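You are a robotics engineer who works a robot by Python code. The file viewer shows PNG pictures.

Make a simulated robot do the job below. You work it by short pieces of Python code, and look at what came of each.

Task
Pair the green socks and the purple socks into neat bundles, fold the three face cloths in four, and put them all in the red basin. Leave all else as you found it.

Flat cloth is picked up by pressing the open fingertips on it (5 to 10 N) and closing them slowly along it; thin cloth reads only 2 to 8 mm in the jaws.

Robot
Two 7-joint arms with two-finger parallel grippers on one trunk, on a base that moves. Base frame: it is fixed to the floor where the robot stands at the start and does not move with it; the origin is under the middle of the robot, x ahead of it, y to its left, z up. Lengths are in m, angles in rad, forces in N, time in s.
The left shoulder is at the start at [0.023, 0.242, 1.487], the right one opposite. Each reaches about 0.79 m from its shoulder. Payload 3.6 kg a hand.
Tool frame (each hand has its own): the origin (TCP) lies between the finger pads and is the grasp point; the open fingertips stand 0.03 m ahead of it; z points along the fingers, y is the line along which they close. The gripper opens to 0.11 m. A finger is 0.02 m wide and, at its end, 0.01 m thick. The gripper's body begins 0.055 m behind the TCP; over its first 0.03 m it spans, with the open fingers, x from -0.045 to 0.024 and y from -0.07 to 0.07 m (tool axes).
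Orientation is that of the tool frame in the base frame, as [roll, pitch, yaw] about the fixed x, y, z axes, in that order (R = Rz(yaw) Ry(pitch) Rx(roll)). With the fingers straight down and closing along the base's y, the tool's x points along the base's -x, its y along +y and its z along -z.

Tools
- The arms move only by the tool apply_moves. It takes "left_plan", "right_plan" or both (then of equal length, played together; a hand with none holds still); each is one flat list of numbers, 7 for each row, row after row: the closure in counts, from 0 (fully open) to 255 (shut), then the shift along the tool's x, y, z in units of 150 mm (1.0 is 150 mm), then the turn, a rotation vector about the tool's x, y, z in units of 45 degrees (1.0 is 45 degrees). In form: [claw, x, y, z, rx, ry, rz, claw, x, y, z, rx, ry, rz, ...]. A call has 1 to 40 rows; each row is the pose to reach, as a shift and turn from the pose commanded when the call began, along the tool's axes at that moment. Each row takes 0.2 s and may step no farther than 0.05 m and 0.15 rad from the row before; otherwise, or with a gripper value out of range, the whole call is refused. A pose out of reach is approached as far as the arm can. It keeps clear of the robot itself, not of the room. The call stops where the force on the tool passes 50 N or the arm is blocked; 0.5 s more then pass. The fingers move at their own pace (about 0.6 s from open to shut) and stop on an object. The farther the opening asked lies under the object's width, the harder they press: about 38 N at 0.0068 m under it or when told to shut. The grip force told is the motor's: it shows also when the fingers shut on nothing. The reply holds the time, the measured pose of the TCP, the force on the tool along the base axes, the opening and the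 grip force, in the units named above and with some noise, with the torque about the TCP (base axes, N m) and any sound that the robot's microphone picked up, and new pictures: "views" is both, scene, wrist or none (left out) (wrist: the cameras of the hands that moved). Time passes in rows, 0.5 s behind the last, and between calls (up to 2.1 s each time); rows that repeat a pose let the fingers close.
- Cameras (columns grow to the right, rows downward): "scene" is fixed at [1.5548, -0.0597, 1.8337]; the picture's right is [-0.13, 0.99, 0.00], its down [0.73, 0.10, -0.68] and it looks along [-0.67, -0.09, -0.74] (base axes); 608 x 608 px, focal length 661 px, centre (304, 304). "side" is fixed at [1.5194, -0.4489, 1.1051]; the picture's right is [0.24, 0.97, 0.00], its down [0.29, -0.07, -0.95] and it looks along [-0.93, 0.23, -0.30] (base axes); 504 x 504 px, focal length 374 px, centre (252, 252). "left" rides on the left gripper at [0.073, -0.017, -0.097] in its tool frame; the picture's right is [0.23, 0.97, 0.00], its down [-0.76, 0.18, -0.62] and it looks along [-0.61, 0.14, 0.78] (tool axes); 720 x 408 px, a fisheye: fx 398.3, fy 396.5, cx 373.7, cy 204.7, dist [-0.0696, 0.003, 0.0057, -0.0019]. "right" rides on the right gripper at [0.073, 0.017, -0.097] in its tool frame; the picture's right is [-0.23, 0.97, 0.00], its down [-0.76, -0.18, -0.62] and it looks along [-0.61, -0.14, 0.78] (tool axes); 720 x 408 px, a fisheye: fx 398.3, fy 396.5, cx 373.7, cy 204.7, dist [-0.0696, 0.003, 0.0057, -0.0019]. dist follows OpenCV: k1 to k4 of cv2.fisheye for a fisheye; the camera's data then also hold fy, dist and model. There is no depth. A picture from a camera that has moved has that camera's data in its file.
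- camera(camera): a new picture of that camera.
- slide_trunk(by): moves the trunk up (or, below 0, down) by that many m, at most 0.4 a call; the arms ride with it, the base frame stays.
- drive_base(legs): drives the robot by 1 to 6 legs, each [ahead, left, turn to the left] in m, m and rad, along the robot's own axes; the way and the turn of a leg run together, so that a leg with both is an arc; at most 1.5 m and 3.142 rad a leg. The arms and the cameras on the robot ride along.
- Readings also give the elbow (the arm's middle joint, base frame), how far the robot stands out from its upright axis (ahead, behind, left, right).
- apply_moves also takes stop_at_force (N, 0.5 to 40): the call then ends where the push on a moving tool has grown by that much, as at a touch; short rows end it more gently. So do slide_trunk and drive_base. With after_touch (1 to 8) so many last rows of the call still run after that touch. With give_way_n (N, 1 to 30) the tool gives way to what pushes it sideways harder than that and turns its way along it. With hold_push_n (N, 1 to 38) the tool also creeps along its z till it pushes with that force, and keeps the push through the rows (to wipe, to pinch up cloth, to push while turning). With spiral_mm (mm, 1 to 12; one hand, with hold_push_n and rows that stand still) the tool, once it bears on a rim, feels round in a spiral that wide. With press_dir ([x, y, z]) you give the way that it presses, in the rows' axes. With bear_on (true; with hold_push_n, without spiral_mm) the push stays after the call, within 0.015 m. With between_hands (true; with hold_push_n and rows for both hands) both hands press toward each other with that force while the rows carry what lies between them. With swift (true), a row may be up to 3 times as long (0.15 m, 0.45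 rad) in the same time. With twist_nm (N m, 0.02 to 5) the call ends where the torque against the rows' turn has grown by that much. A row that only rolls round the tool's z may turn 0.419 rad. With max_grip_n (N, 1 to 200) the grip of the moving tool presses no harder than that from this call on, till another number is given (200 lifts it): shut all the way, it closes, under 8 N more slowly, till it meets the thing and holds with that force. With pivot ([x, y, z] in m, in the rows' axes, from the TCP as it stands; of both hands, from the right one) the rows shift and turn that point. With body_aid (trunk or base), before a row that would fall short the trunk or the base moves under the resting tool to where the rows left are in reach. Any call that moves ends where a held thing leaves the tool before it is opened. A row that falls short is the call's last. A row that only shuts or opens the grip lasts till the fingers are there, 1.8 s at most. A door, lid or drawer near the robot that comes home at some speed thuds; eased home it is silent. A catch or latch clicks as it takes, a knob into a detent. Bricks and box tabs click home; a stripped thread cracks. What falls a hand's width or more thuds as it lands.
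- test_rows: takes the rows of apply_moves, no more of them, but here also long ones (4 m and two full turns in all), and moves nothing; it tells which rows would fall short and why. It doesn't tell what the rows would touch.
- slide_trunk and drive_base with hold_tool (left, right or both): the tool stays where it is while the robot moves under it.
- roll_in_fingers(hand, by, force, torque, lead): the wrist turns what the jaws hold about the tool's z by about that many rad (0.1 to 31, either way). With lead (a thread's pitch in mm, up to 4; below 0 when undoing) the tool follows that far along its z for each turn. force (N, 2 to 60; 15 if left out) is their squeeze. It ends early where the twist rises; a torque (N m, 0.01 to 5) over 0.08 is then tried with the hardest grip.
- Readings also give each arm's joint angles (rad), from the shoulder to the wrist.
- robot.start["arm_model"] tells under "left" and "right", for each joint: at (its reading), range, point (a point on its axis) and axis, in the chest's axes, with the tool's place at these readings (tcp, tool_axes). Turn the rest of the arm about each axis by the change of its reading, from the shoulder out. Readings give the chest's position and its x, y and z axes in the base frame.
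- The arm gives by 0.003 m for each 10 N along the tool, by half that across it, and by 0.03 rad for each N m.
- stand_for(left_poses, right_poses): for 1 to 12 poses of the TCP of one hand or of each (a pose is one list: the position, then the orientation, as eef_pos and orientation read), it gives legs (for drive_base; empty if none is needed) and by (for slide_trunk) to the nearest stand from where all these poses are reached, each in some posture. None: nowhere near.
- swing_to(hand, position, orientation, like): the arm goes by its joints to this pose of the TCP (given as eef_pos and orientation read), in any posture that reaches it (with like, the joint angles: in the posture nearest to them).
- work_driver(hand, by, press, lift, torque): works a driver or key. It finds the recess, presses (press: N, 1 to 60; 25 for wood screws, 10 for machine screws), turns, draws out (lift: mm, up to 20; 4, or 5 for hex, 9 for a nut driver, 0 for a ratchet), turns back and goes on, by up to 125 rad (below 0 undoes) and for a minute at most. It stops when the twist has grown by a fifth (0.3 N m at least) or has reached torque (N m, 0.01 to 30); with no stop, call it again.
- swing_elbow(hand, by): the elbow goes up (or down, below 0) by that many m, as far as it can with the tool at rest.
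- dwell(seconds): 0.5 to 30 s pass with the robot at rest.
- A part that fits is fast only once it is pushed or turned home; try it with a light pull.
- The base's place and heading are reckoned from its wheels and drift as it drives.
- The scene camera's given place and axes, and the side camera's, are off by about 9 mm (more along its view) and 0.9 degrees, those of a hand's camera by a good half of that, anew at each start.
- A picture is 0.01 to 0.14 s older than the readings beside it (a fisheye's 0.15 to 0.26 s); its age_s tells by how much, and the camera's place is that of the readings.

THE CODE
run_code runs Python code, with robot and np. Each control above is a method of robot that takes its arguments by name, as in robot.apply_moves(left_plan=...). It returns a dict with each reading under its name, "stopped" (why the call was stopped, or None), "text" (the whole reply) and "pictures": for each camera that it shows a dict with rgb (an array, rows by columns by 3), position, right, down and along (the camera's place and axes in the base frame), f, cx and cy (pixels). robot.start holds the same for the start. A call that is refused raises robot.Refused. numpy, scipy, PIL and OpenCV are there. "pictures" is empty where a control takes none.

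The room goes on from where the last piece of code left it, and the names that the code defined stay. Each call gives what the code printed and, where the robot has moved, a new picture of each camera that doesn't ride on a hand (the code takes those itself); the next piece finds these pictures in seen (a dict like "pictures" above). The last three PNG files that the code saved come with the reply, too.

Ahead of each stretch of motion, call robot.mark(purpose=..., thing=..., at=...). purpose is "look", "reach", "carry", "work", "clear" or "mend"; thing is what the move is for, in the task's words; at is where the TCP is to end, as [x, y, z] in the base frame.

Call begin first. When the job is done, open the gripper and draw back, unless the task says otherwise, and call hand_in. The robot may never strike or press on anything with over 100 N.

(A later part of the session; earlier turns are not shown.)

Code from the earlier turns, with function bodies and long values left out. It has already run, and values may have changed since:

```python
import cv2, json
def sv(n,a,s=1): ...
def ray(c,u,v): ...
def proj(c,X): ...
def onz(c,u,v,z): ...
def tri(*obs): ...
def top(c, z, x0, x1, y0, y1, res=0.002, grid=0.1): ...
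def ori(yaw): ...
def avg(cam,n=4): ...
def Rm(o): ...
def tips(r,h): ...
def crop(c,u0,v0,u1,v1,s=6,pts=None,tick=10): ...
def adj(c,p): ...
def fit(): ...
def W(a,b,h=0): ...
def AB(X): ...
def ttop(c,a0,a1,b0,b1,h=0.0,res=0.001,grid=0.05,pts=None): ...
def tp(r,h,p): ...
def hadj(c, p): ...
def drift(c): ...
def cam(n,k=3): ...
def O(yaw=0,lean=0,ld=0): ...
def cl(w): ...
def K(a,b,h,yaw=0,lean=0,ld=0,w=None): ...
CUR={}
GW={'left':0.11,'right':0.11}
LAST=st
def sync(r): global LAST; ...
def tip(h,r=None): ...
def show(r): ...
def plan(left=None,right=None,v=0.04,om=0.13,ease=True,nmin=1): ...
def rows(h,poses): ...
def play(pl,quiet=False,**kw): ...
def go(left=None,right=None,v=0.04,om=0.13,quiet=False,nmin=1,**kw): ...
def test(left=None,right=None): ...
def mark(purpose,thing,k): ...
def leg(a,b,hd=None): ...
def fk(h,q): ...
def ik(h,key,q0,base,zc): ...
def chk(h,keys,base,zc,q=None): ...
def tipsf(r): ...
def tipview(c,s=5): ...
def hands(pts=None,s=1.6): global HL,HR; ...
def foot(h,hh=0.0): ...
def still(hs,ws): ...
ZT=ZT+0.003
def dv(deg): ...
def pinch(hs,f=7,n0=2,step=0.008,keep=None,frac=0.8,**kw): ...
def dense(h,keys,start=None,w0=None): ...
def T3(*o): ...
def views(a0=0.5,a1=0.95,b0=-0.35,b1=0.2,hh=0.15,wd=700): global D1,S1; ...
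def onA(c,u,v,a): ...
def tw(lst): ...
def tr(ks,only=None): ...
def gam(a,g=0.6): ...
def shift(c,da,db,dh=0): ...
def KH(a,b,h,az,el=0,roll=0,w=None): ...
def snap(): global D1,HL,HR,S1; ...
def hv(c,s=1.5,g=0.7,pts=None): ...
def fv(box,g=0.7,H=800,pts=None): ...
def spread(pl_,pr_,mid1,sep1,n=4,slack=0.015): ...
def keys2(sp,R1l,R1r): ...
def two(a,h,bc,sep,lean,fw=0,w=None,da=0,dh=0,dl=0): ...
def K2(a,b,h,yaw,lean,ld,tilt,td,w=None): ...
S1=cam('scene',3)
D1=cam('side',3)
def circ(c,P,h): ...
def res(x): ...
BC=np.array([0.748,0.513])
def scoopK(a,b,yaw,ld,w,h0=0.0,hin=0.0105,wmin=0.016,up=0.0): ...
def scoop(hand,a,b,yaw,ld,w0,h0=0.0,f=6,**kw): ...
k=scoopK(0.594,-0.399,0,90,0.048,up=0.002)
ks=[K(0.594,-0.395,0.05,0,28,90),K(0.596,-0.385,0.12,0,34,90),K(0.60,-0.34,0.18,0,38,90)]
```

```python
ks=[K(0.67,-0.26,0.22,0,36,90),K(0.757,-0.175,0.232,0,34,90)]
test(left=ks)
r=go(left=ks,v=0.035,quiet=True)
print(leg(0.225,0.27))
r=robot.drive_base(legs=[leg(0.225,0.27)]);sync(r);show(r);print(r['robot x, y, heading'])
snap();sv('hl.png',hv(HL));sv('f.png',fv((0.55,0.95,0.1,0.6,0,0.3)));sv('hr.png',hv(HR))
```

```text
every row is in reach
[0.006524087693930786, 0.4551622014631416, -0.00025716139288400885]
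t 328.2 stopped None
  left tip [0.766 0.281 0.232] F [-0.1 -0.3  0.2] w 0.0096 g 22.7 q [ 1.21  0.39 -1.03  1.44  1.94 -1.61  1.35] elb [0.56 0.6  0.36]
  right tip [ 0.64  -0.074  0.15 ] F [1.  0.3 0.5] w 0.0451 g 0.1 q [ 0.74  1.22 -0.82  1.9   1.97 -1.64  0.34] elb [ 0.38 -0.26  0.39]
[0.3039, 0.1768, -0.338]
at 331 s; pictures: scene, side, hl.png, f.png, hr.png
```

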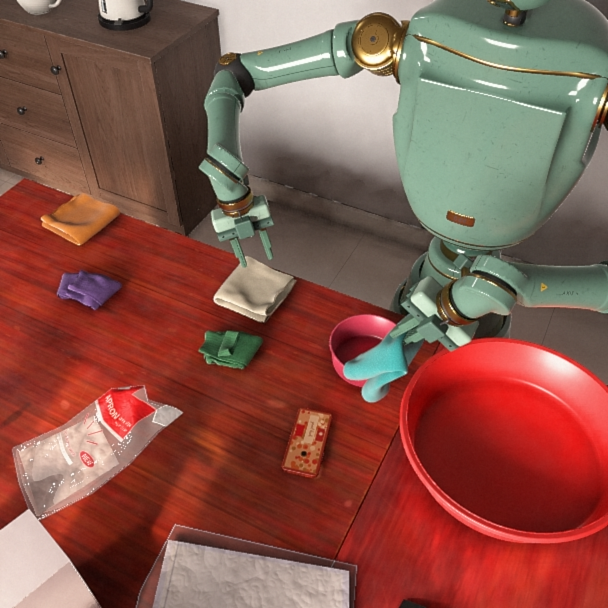

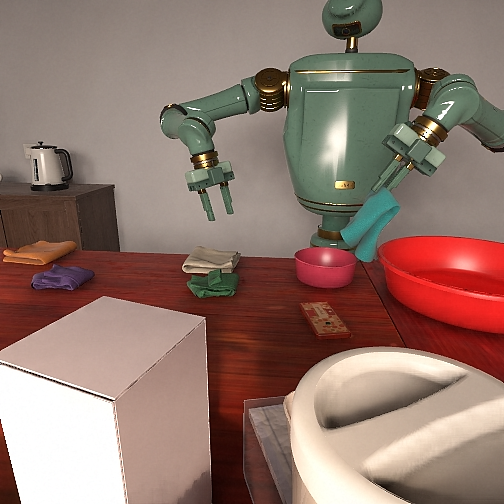

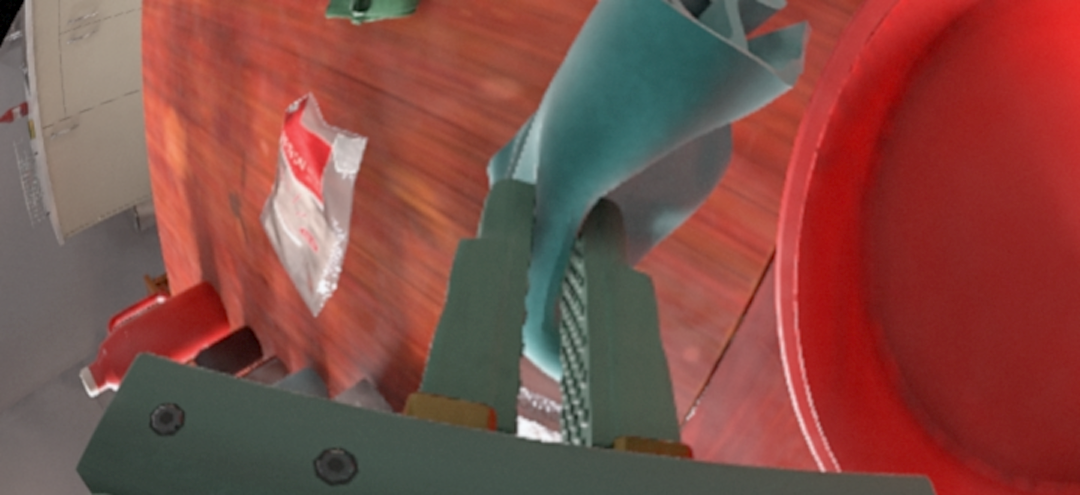

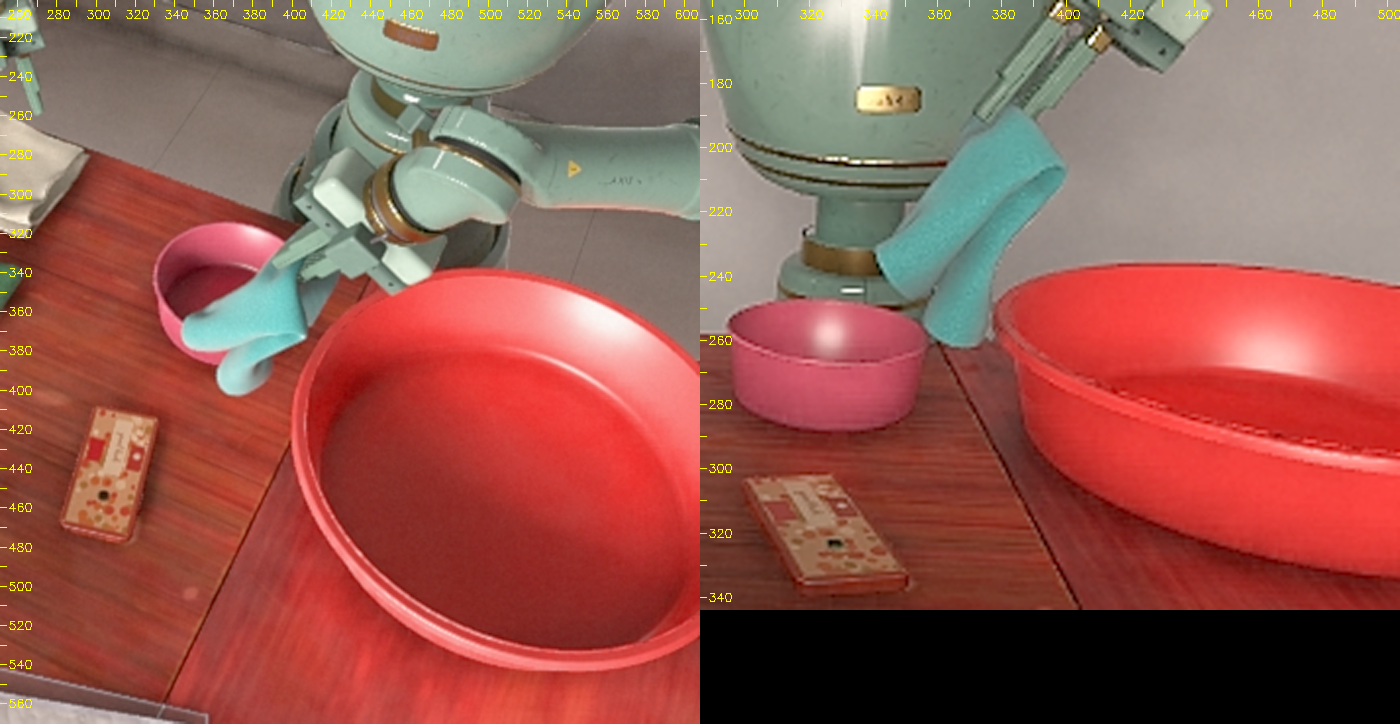

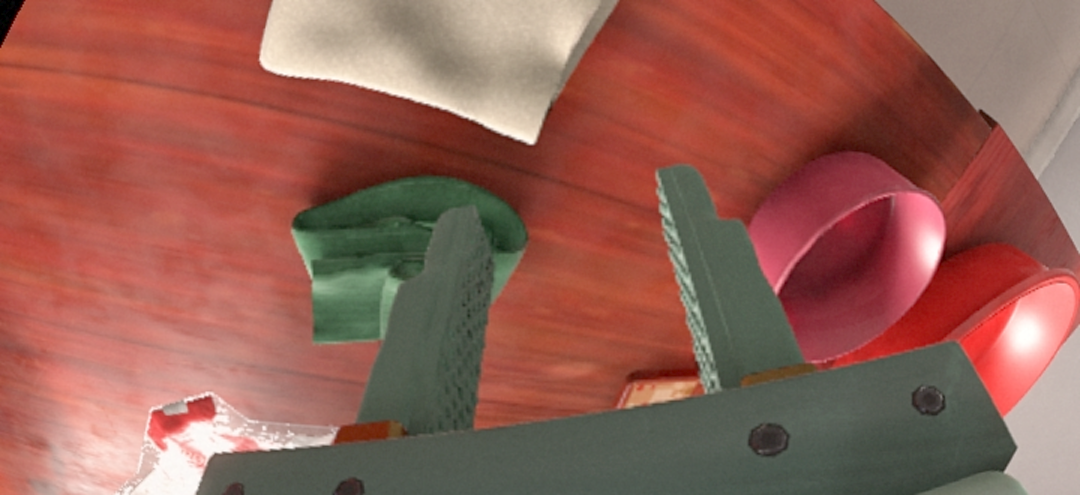

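```python
th=np.radians(np.arange(0,360,10))
rim=[W(BC[0]+0.195*np.cos(t),BC[1]+0.195*np.sin(t),0.087) for t in th]+[W(BC[0]+0.169*np.cos(t),BC[1]+0.169*np.sin(t),0.003) for t in th]
def ov(c,pts,s=1.5,g=0.8):
    a=gam(cv2.resize(c['rgb'],None,fx=s,fy=s,interpolation=cv2.INTER_CUBIC),g)
    for X in pts:
        u,v=proj(c,X)
        if np.isfinite(u) and abs(u)<5000 and abs(v)<5000: cv2.circle(a,(int(u*s),int(v*s)),2,(0,255,255),-1)
    return a
sv('hl.png',ov(HL,rim))
tps=[tp(LAST,h,[0,y*(LAST[h+'_width']/2+0.005),0.03]) for h in('left','right') for y in(-1,1)]
sv('f.png',fv((0.55,0.85,-0.15,0.4,0.1,0.3),pts=tps))
print(T3((S1,372,400),(D1,365,262)),T3((S1,347,368),(D1,342,234)),T3((S1,406,373),(D1,399,207)))
```

```text
(array([0.819, 0.262, 0.098]), array([0.001, 0.001])) (array([0.817, 0.209, 0.157]), array([0., 0.])) (array([0.826, 0.315, 0.218]), array([0.001, 0.001]))
at 331 s; pictures: hl.png, f.png
```

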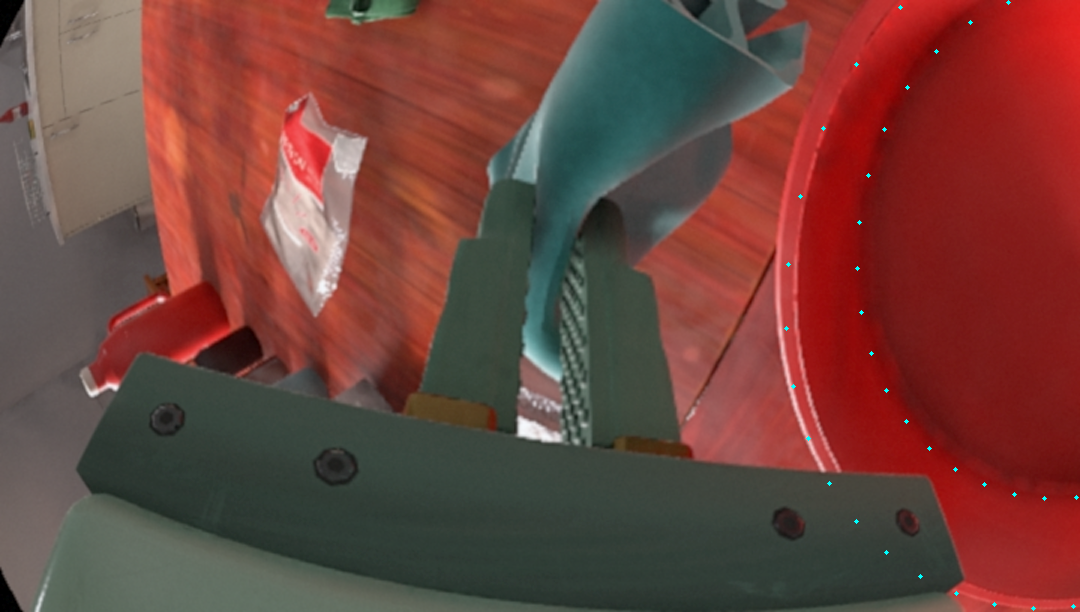

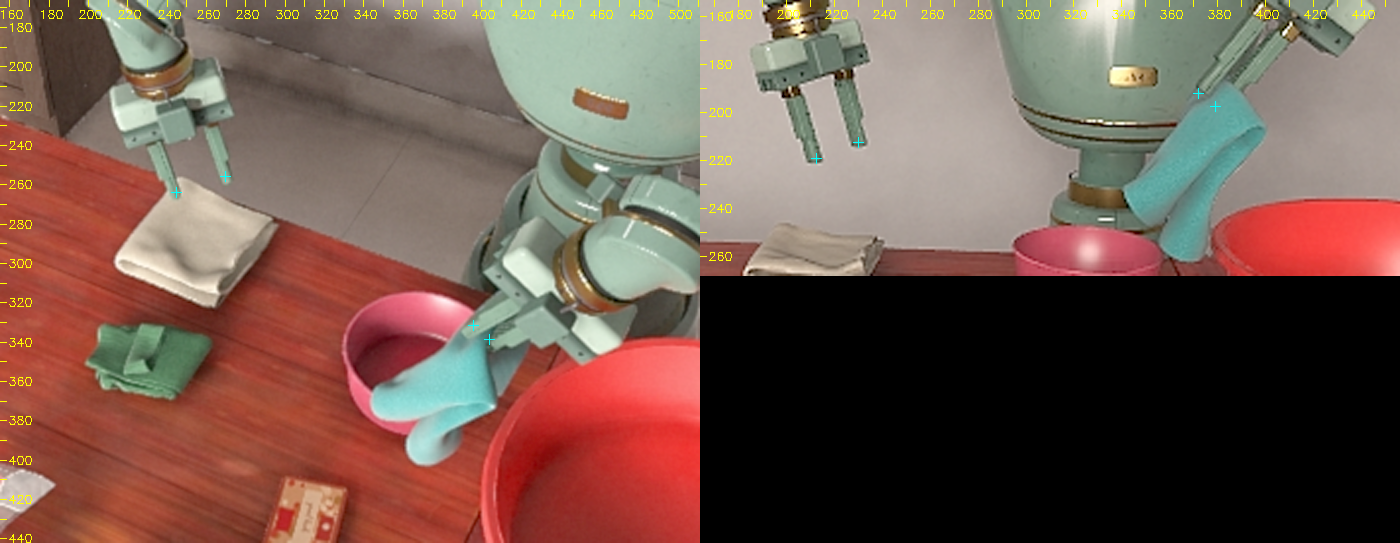

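```python
ks=[K(0.76,0.281,0.205,0,35,90),K(0.755,0.31,0.178,0,38,90),K(0.755,0.355,0.153,0,42,90),K(0.755,0.40,0.125,0,45,90),K(0.755,0.44,0.088,0,47,90)]
test(left=ks+[K(0.755,0.49,0.025,0,48,90)])
mark('carry','teal face cloth',W(0.755,0.485,0.025))
r=go(left=ks,v=0.022)
snap();sv('hl.png',hv(HL));sv('f.png',fv((0.6,0.92,0.25,0.62,0,0.2)))
```

```text
every row is in reach
t 333.3 stopped None
  left tip [0.755 0.44  0.088] F [-0.5 -0.1  0. ] w 0.0096 g 23.3 q [ 0.82  0.61 -0.79  1.17  2.13 -1.5   0.58] elb [0.48 0.67 0.29]
  right tip [ 0.64  -0.075  0.15 ] F [0.8 0.3 0.3] w 0.0451 g 0.1 q [ 0.74  1.22 -0.82  1.9   1.97 -1.64  0.34] elb [ 0.38 -0.26  0.39]
  | left joints allow a turn about the tool's z of: [3.665, -2.618]
at 333 s; pictures: scene, side, hl.png, f.png
```

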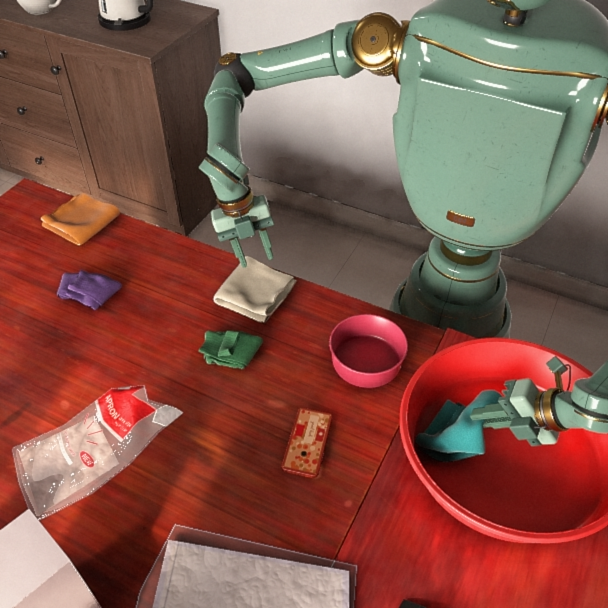

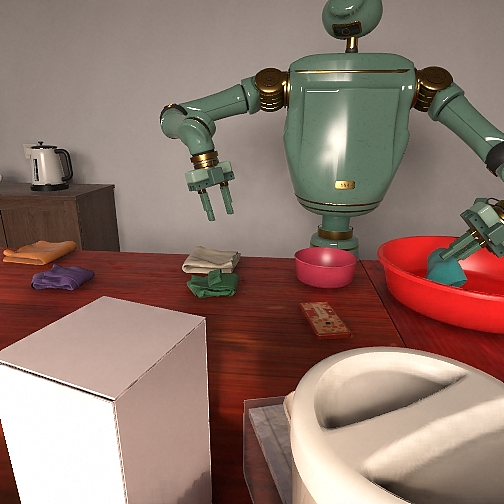

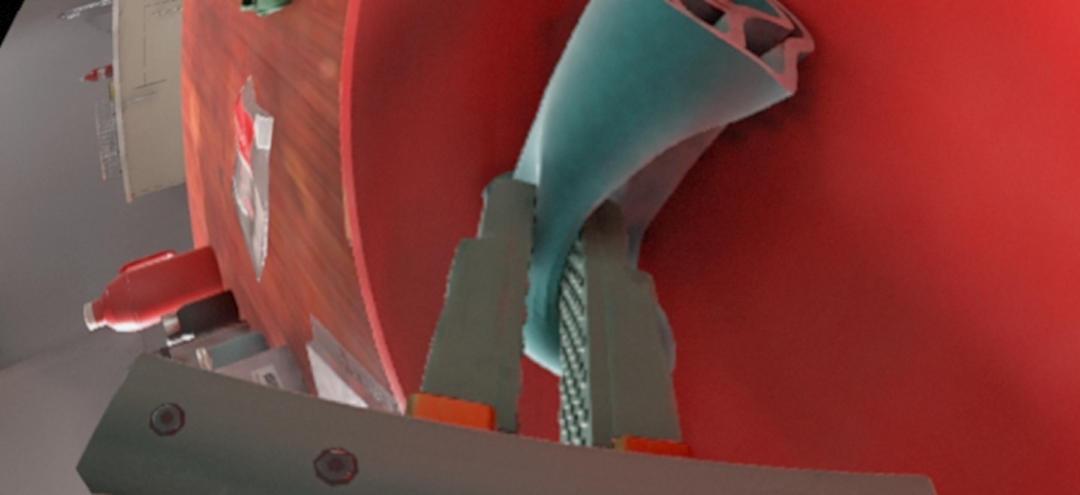

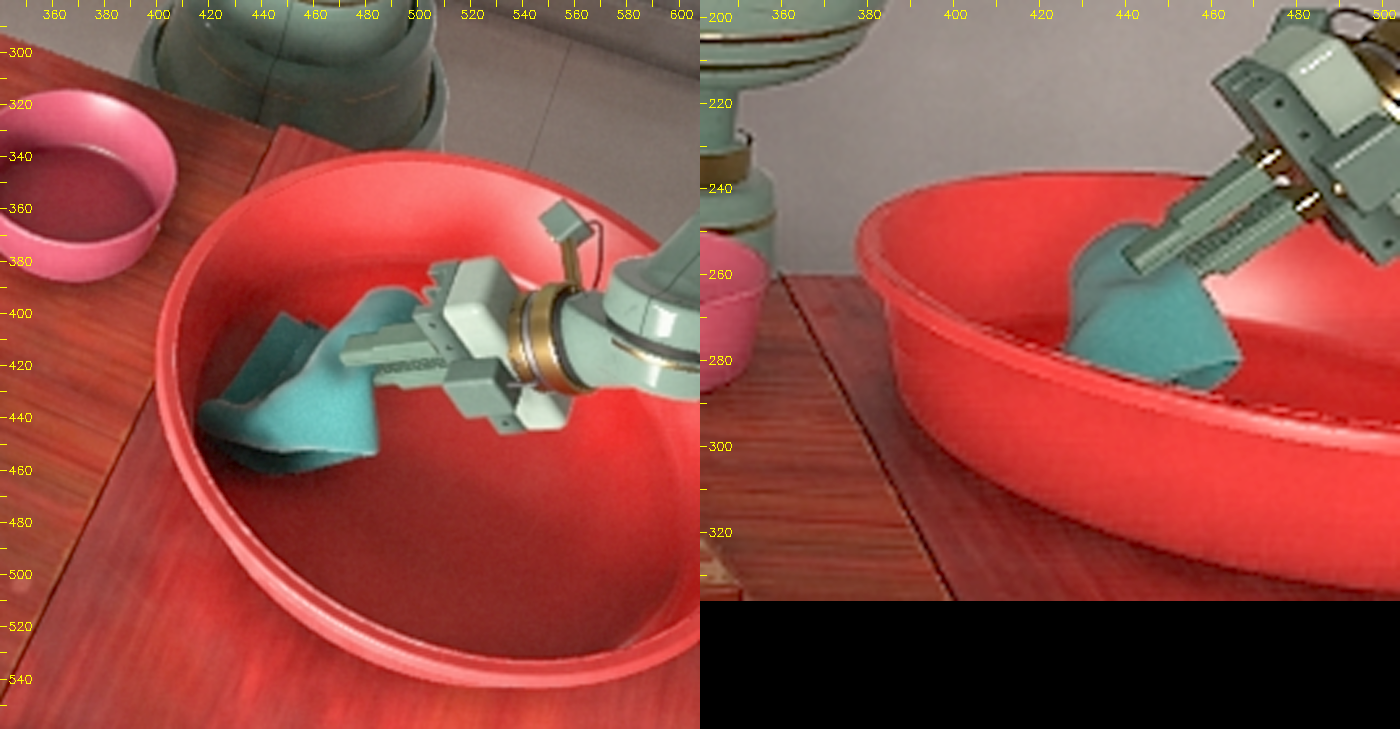

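```python
ks=[K(0.753,0.468,0.055,0,48,90),K(0.752,0.484,0.024,0,49,90)]
r=go(left=ks,v=0.02)
snap();sv('hl.png',hv(HL));sv('f.png',fv((0.6,0.92,0.28,0.62,0,0.14)))
```

```text
t 334.8 stopped None
  left tip [0.752 0.483 0.023] F [-0.6 -0.3  0.1] w 0.0096 g 22.6 q [ 0.79  0.52 -0.72  0.8   2.19 -1.56  0.25] elb [0.48 0.65 0.28]
  right tip [ 0.64  -0.075  0.149] F [0.8 0.1 0.3] w 0.0451 g 0.1 q [ 0.74  1.22 -0.82  1.9   1.97 -1.64  0.34] elb [ 0.38 -0.26  0.39]
  | left joints allow a turn about the tool's z of: [3.316, -2.967]
at 335 s; pictures: scene, side, hl.png, f.png
```

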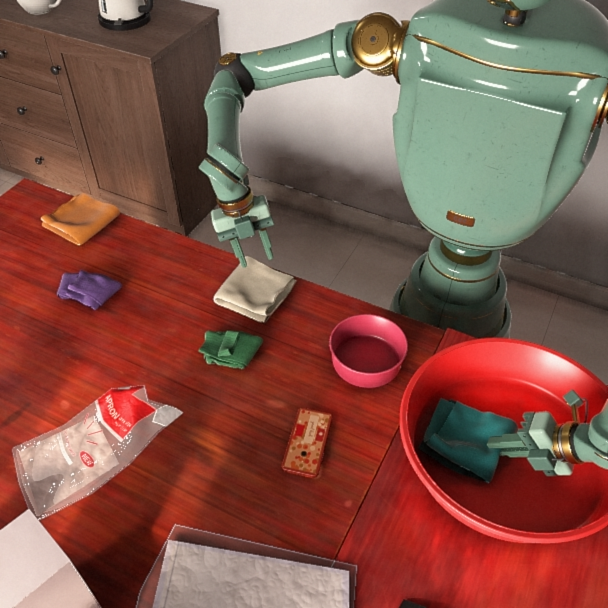

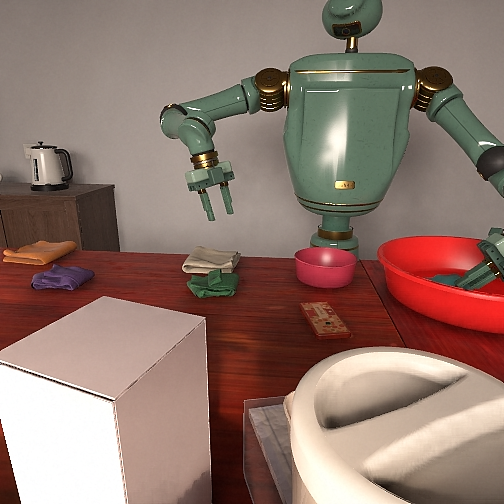

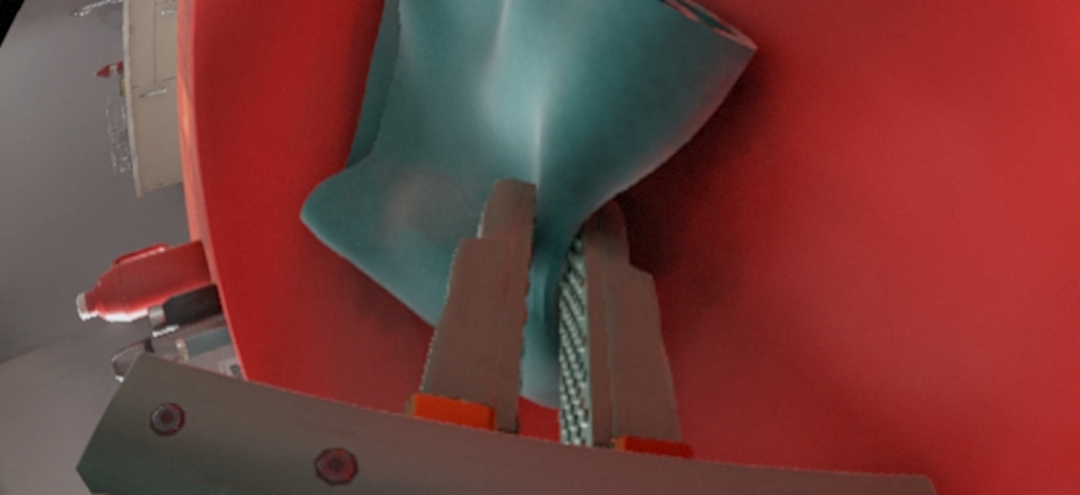

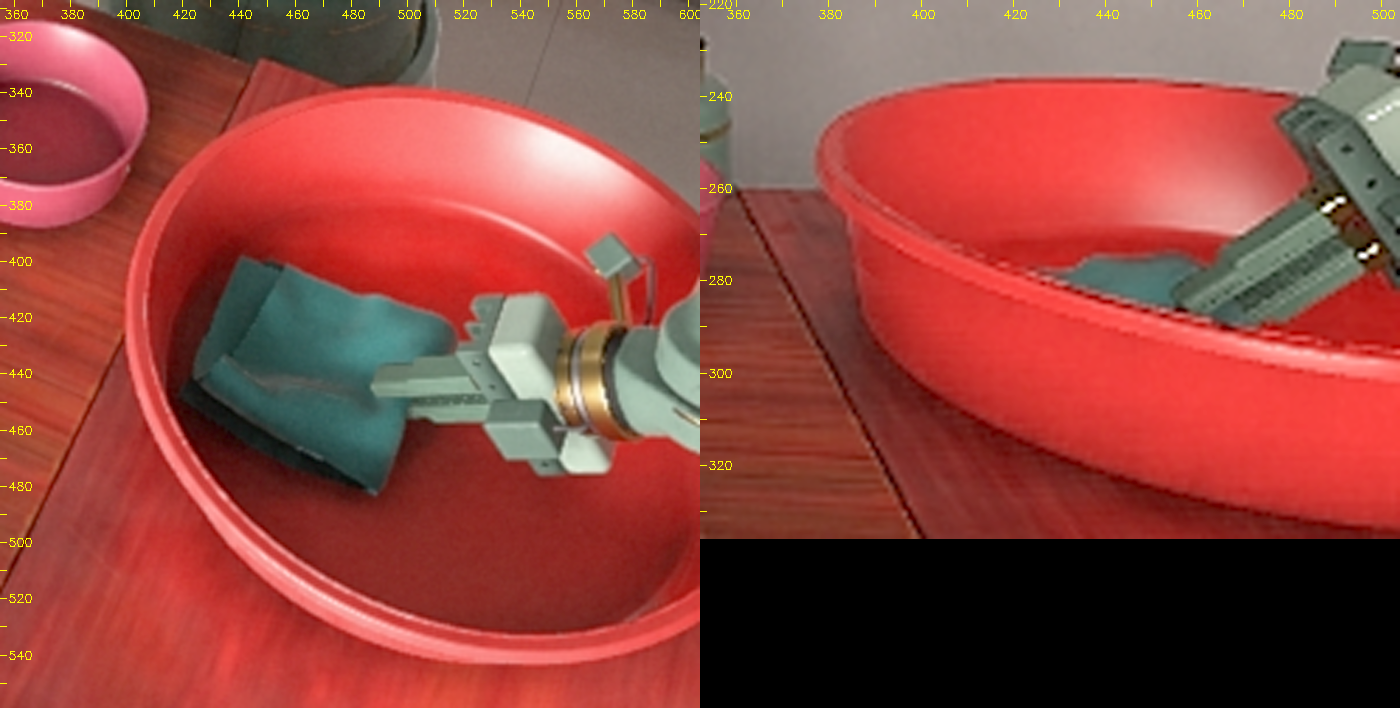

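```python
mark('clear','teal face cloth',W(0.70,0.56,0.16))
r=go(left=[K(0.752,0.486,0.028,0,49,90,w=0.036)],v=0.02,nmin=3,quiet=True)
r=go(left=[K(0.752,0.505,0.029,0,49,90,w=0.036),K(0.75,0.527,0.036,0,47,90,w=0.036),K(0.74,0.545,0.07,0,42,90,w=0.04),K(0.70,0.56,0.16,0,25,90,w=0.046)],
     right=[K(0.635,-0.09,0.143,34,2,-90,w=0.046),K(0.628,-0.11,0.13,27,4,-90,w=0.046),K(0.615,-0.145,0.10,14,8,-90,w=0.047),K(0.599,-0.173,0.056,0,11,-90,w=0.048)],v=0.025)
snap();sv('hr.png',hv(HR,pts=foot('right',0.012)))
sv('t.png',np.hstack([ttop(S1,0.48,0.76,-0.28,0.02,0.012,0.0006),ttop(HR,0.48,0.76,-0.28,0.02,0.012,0.0006)]))
sv('t2.png',gam(np.hstack([ttop(S1,0.6,0.92,0.32,0.6,0.012,0.0005),ttop(HL,0.6,0.92,0.32,0.6,0.012,0.0005)]),0.7))
```

```text
t 338.4 stopped None
  left tip [0.699 0.559 0.16 ] F [-0.1  0.1  0.3] w 0.0444 g 0.0 q [ 0.87  1.01 -0.83  1.66  2.08 -1.68  0.96] elb [0.43 0.76 0.36]
  right tip [ 0.599 -0.173  0.056] F [0.7 0.3 0.2] w 0.0481 g 0.0 q [ 0.51  1.34 -0.89  1.7   1.83 -1.26  0.6 ] elb [ 0.35 -0.27  0.4 ]
  | left joints allow a turn about the tool's z of: [4.538, -2.094]
  | right joints allow a turn about the tool's z of: [2.269, -3.665]
at 338 s; pictures: scene, side, hr.png, t.png, t2.png
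```

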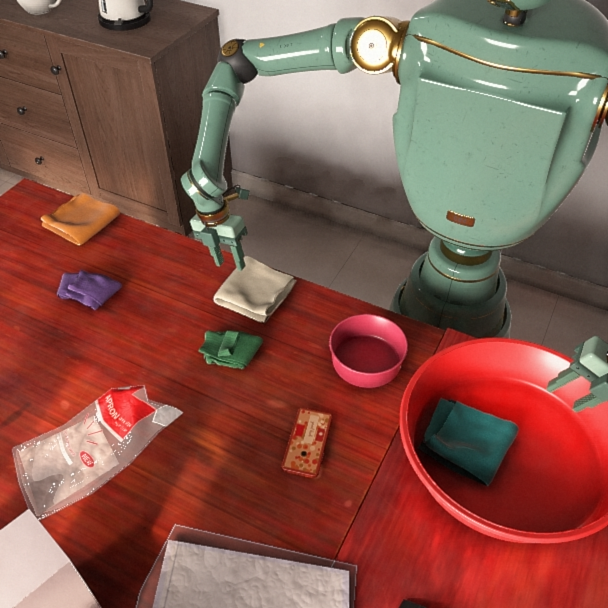

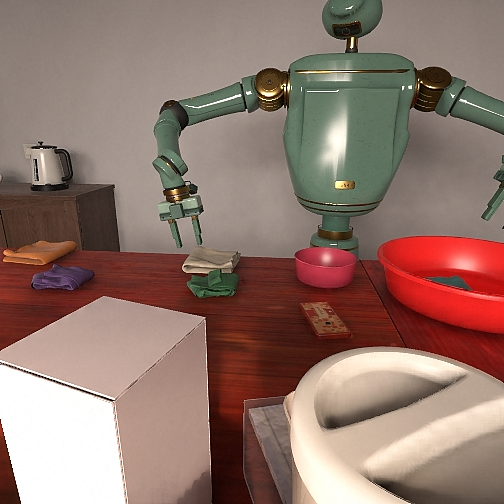

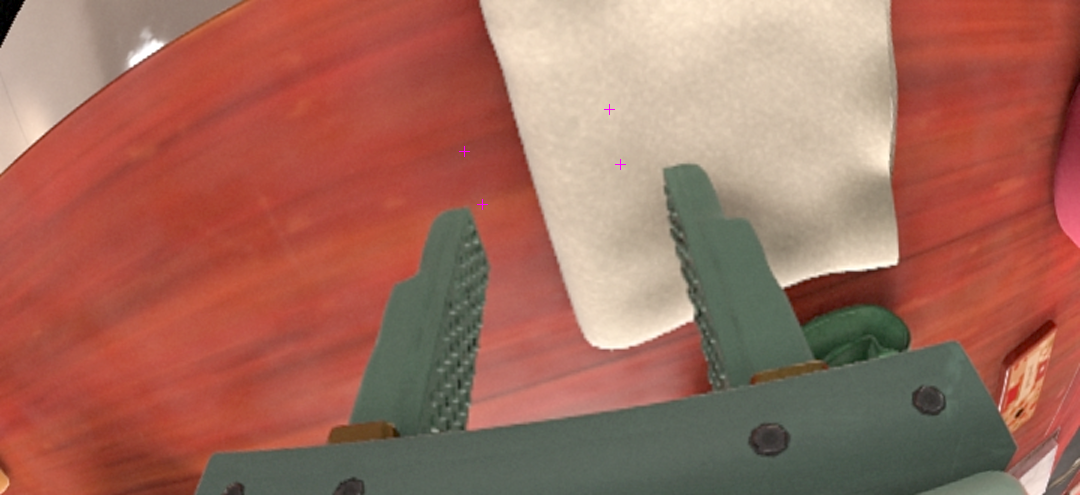

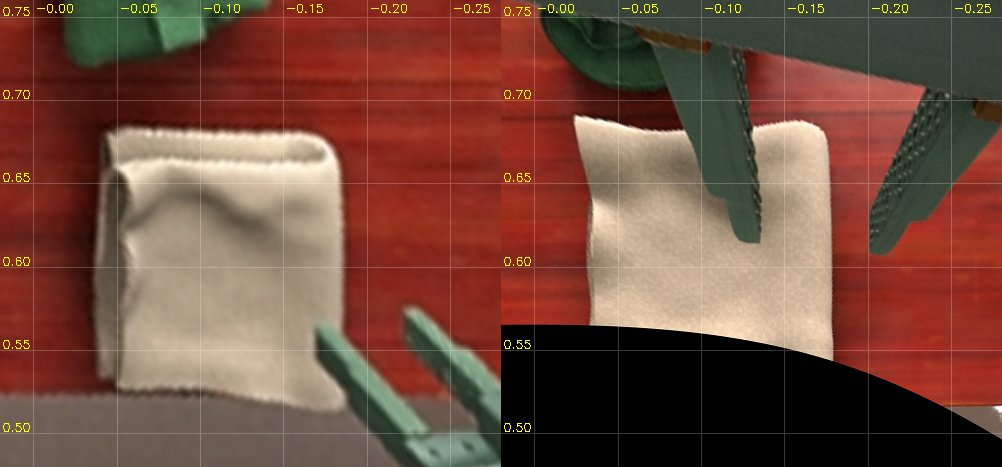

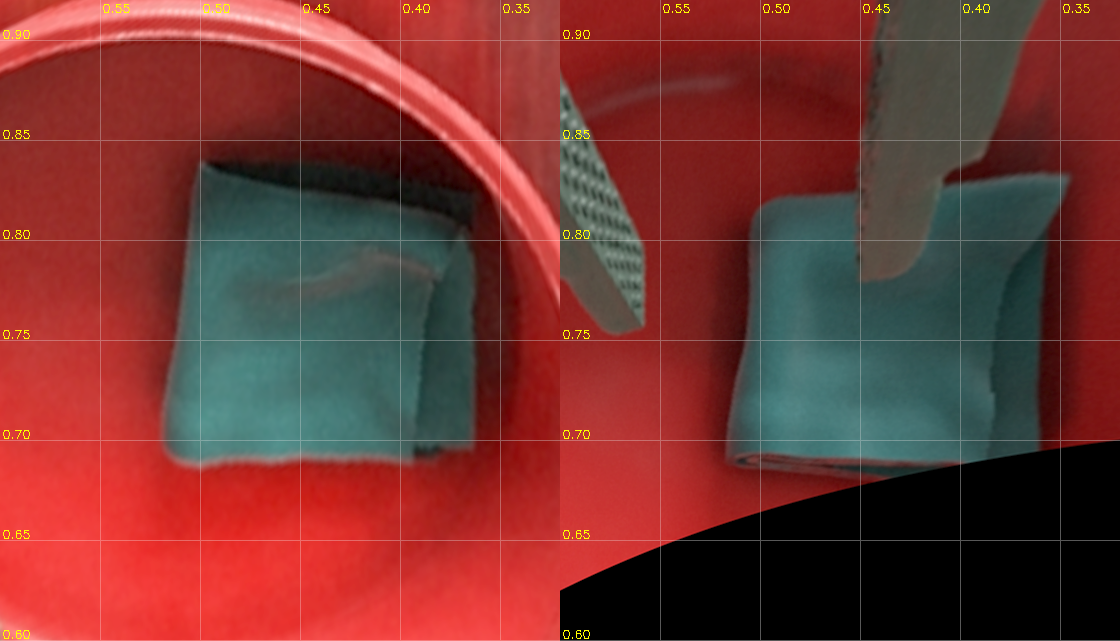

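```python
HL=cam('left',3);S1=cam('scene',3)
sv('hl.png',gam(crop(HL,120,0,440,220,4),0.65))
sv('s.png',gam(crop(S1,410,385,530,495,8),0.6))
print(AB(HL['position']))
```

```text
[0.6266 0.5988 0.2785]
at 338 s; pictures: hl.png, s.png
```

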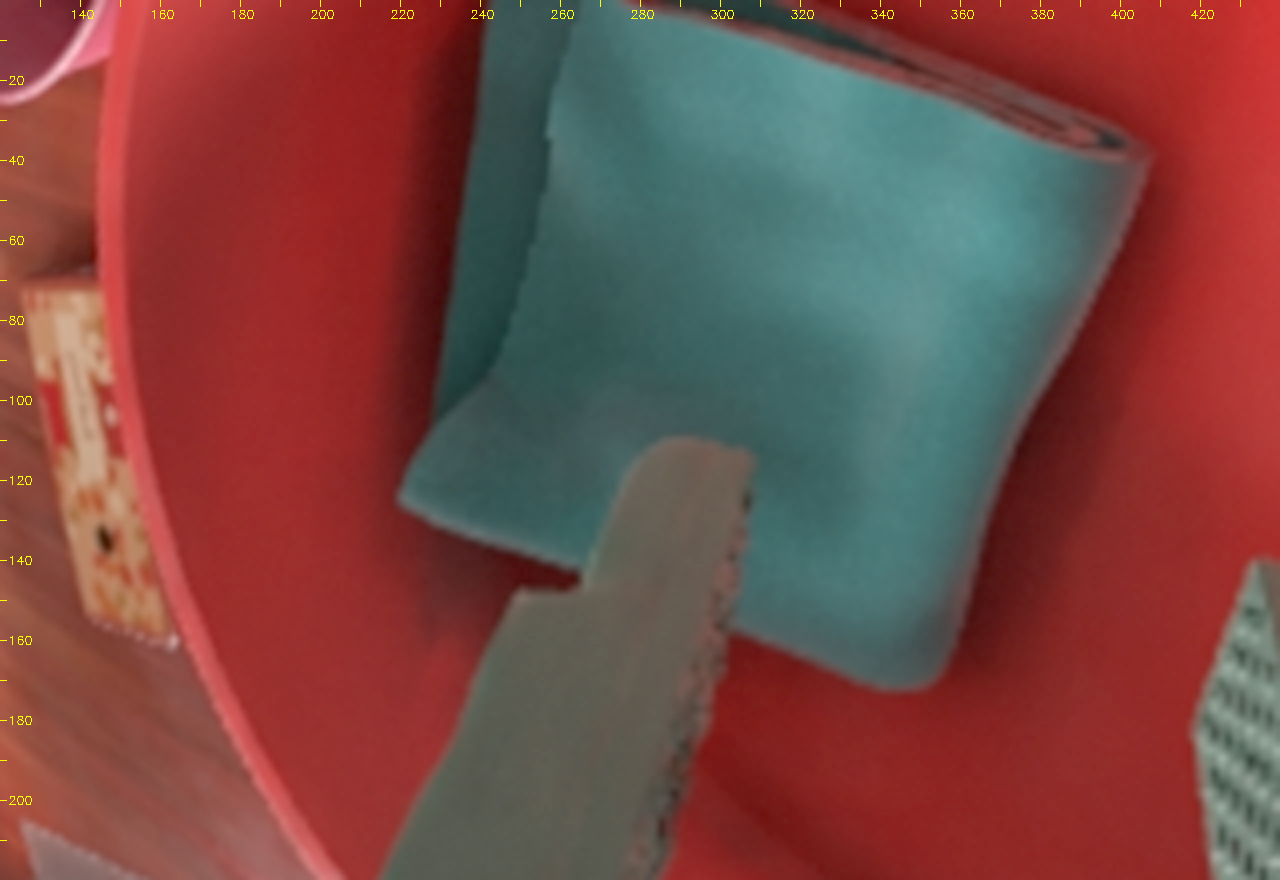

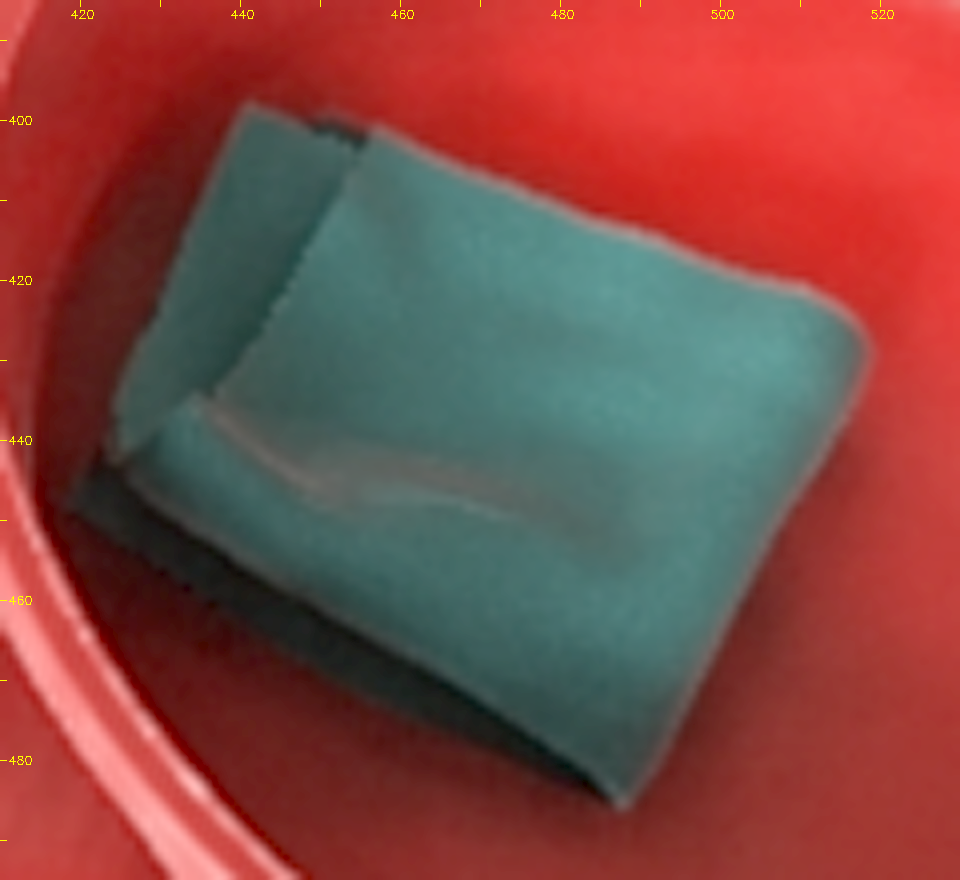

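```python
for nm,(u,v),hh in[('bottom edge',(240,15),0.009),('bottom edge2',(236,50),0.009),('top edge',(261,15),0.016),('top edge2',(256,50),0.016),('nose',(408,39),0.014),('nose2',(390,80),0.014),('near top',(378,34),0.025),('near bottom',(386,27),0.003)]:
    print(nm,AB(onz(HL,u,v,ZT+hh)).round(3))
print(T3((HL,220,124),(S1,425,443)),T3((HL,407,39),(S1,518.5,429)),T3((HL,378,34),(S1,508,420.5)),T3((HL,352,171),(S1,488,485)),T3((HL,244,93),(S1,437,434)))
for nm,(u,v),hh in[('bottom corner',(441,398),0.009),('top corner',(456,401),0.016)]:
    print(nm,AB(onz(S1,u,v,ZT+hh)).round(3))
```

```text
bottom edge [0.711 0.358 0.009]
bottom edge2 [0.746 0.359 0.009]
top edge [0.704 0.389 0.016]
top edge2 [0.737 0.389 0.016]
nose [0.689 0.518 0.014]
nose2 [0.724 0.514 0.014]
near top [0.69  0.5   0.025]
near bottom [0.689 0.496 0.003]
(array([0.816, 0.37 , 0.031]), array([0.004, 0.004])) (array([0.692, 0.518, 0.005]), array([0.002, 0.002])) (array([0.692, 0.497, 0.017]), array([0., 0.])) (array([ 0.827,  0.499, -0.004]), array([0.002, 0.002])) (array([0.782, 0.384, 0.018]), array([0.002, 0.002]))
bottom corner [0.695 0.365 0.009]
top corner [0.693 0.394 0.016]
at 338 s; pictures: none, as the robot has not moved
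```

```python
mark('mend','teal face cloth',K(0.724,0.465,0.02,0,15,90))
ks=[K(0.716,0.515,0.08,0,18,90,w=0.01),K(0.724,0.494,0.04,0,15,90,w=0.0),K(0.724,0.492,0.02,0,15,90,w=0.0)]
r=go(left=ks,v=0.03)
snap();sv('hl.png',hv(HL));sv('s.png',gam(crop(S1,410,385,560,495,7),0.6))
```

```text
t 340.3 stopped None
  left tip [0.725 0.492 0.02 ] F [-0.6 -0.6  0.7] w 0.0 g 13.6 q [ 0.82  0.66 -0.99  1.37  1.62 -1.53  0.96] elb [0.47 0.68 0.29]
  right tip [ 0.599 -0.173  0.056] F [0.6 0.1 0.2] w 0.0481 g 0.1 q [ 0.51  1.34 -0.89  1.7   1.83 -1.26  0.6 ] elb [ 0.35 -0.27  0.4 ]
  | left joints allow a turn about the tool's z of: [3.84, -1.92]
at 340 s; pictures: scene, side, hl.png, s.png
```

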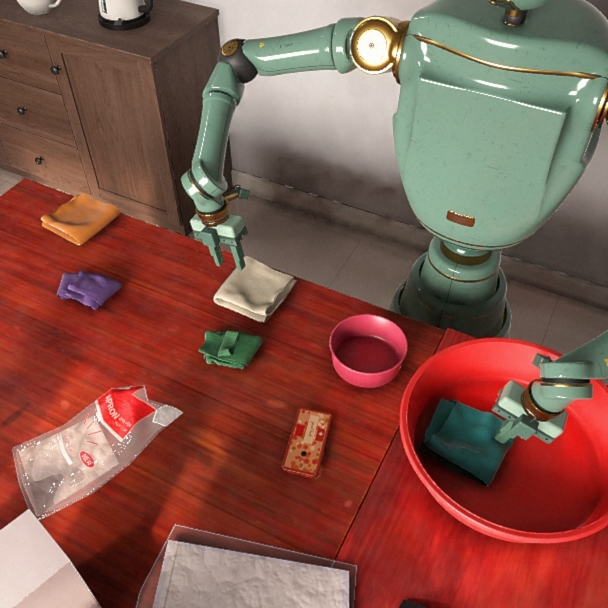

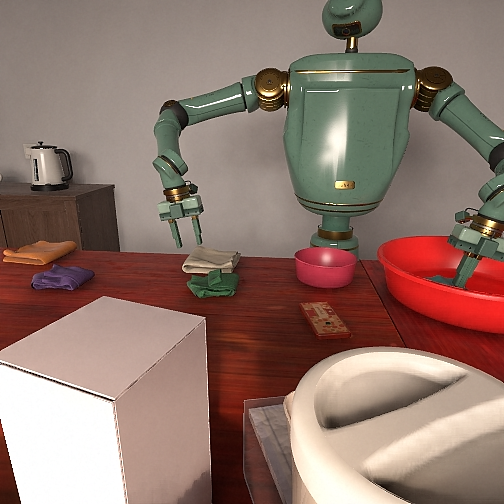

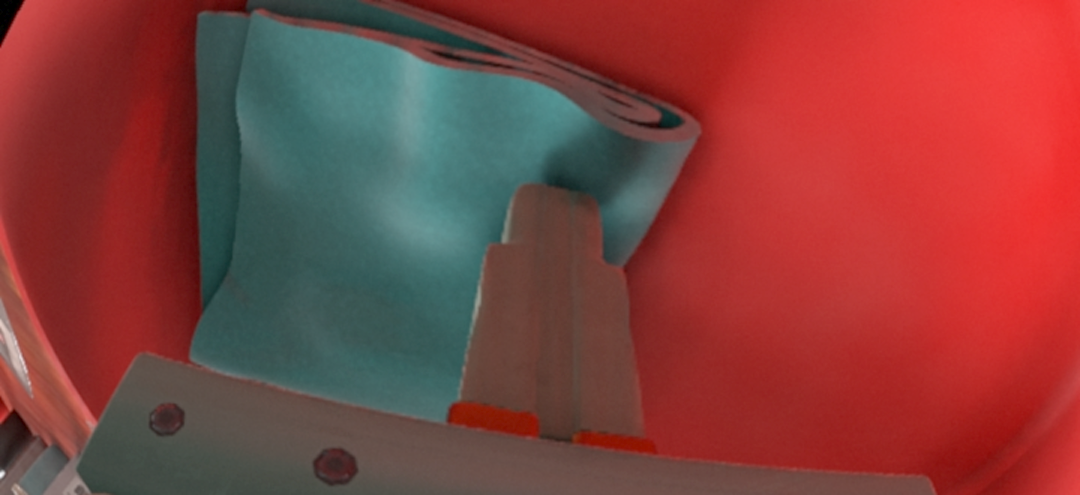

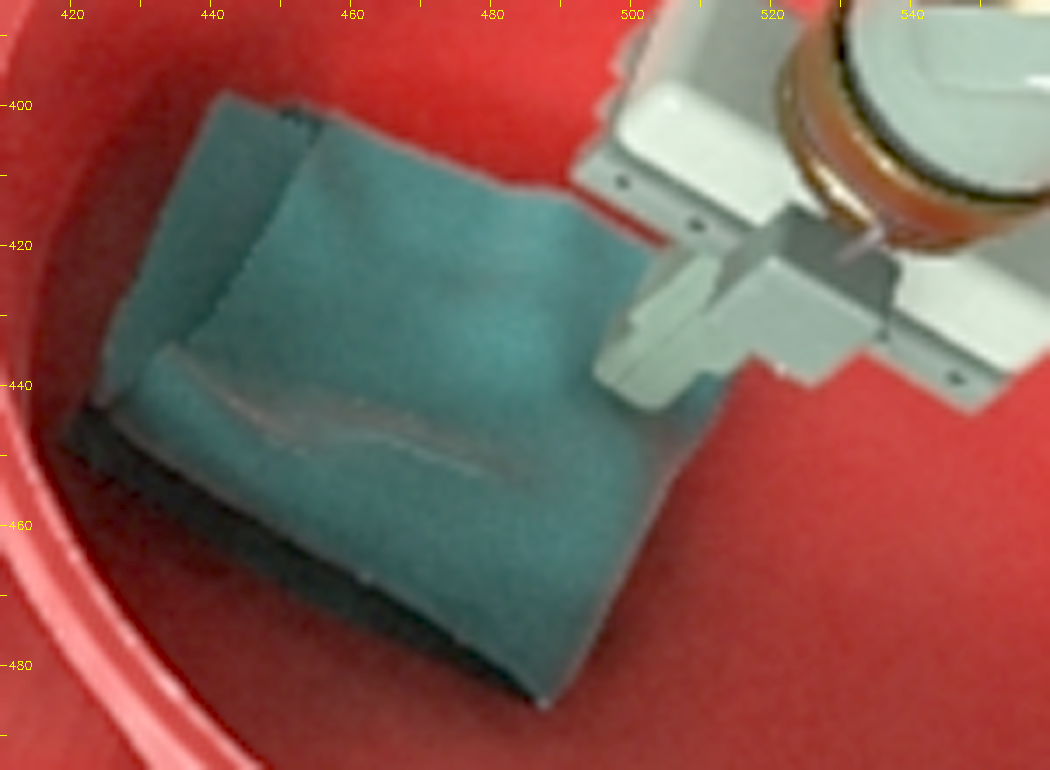

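```python
r=go(left=[K(0.724,0.468,0.02,0,15,90,w=0.0)],v=0.006)
snap();sv('hl.png',hv(HL));sv('s.png',gam(crop(S1,410,385,560,495,7),0.6))
```

```text
t 341.5 stopped None
  left tip [0.723 0.468 0.02 ] F [ 0.  -0.1  0.7] w 0.0 g 13.0 q [ 0.83  0.62 -1.01  1.39  1.59 -1.54  1.02] elb [0.48 0.67 0.29]
  right tip [ 0.599 -0.173  0.056] F [0.6 0.1 0.2] w 0.0481 g 0.1 q [ 0.51  1.34 -0.89  1.7   1.83 -1.26  0.6 ] elb [ 0.35 -0.27  0.4 ]
  | left joints allow a turn about the tool's z of: [4.014, -1.92]
at 342 s; pictures: scene, side, hl.png, s.png
```

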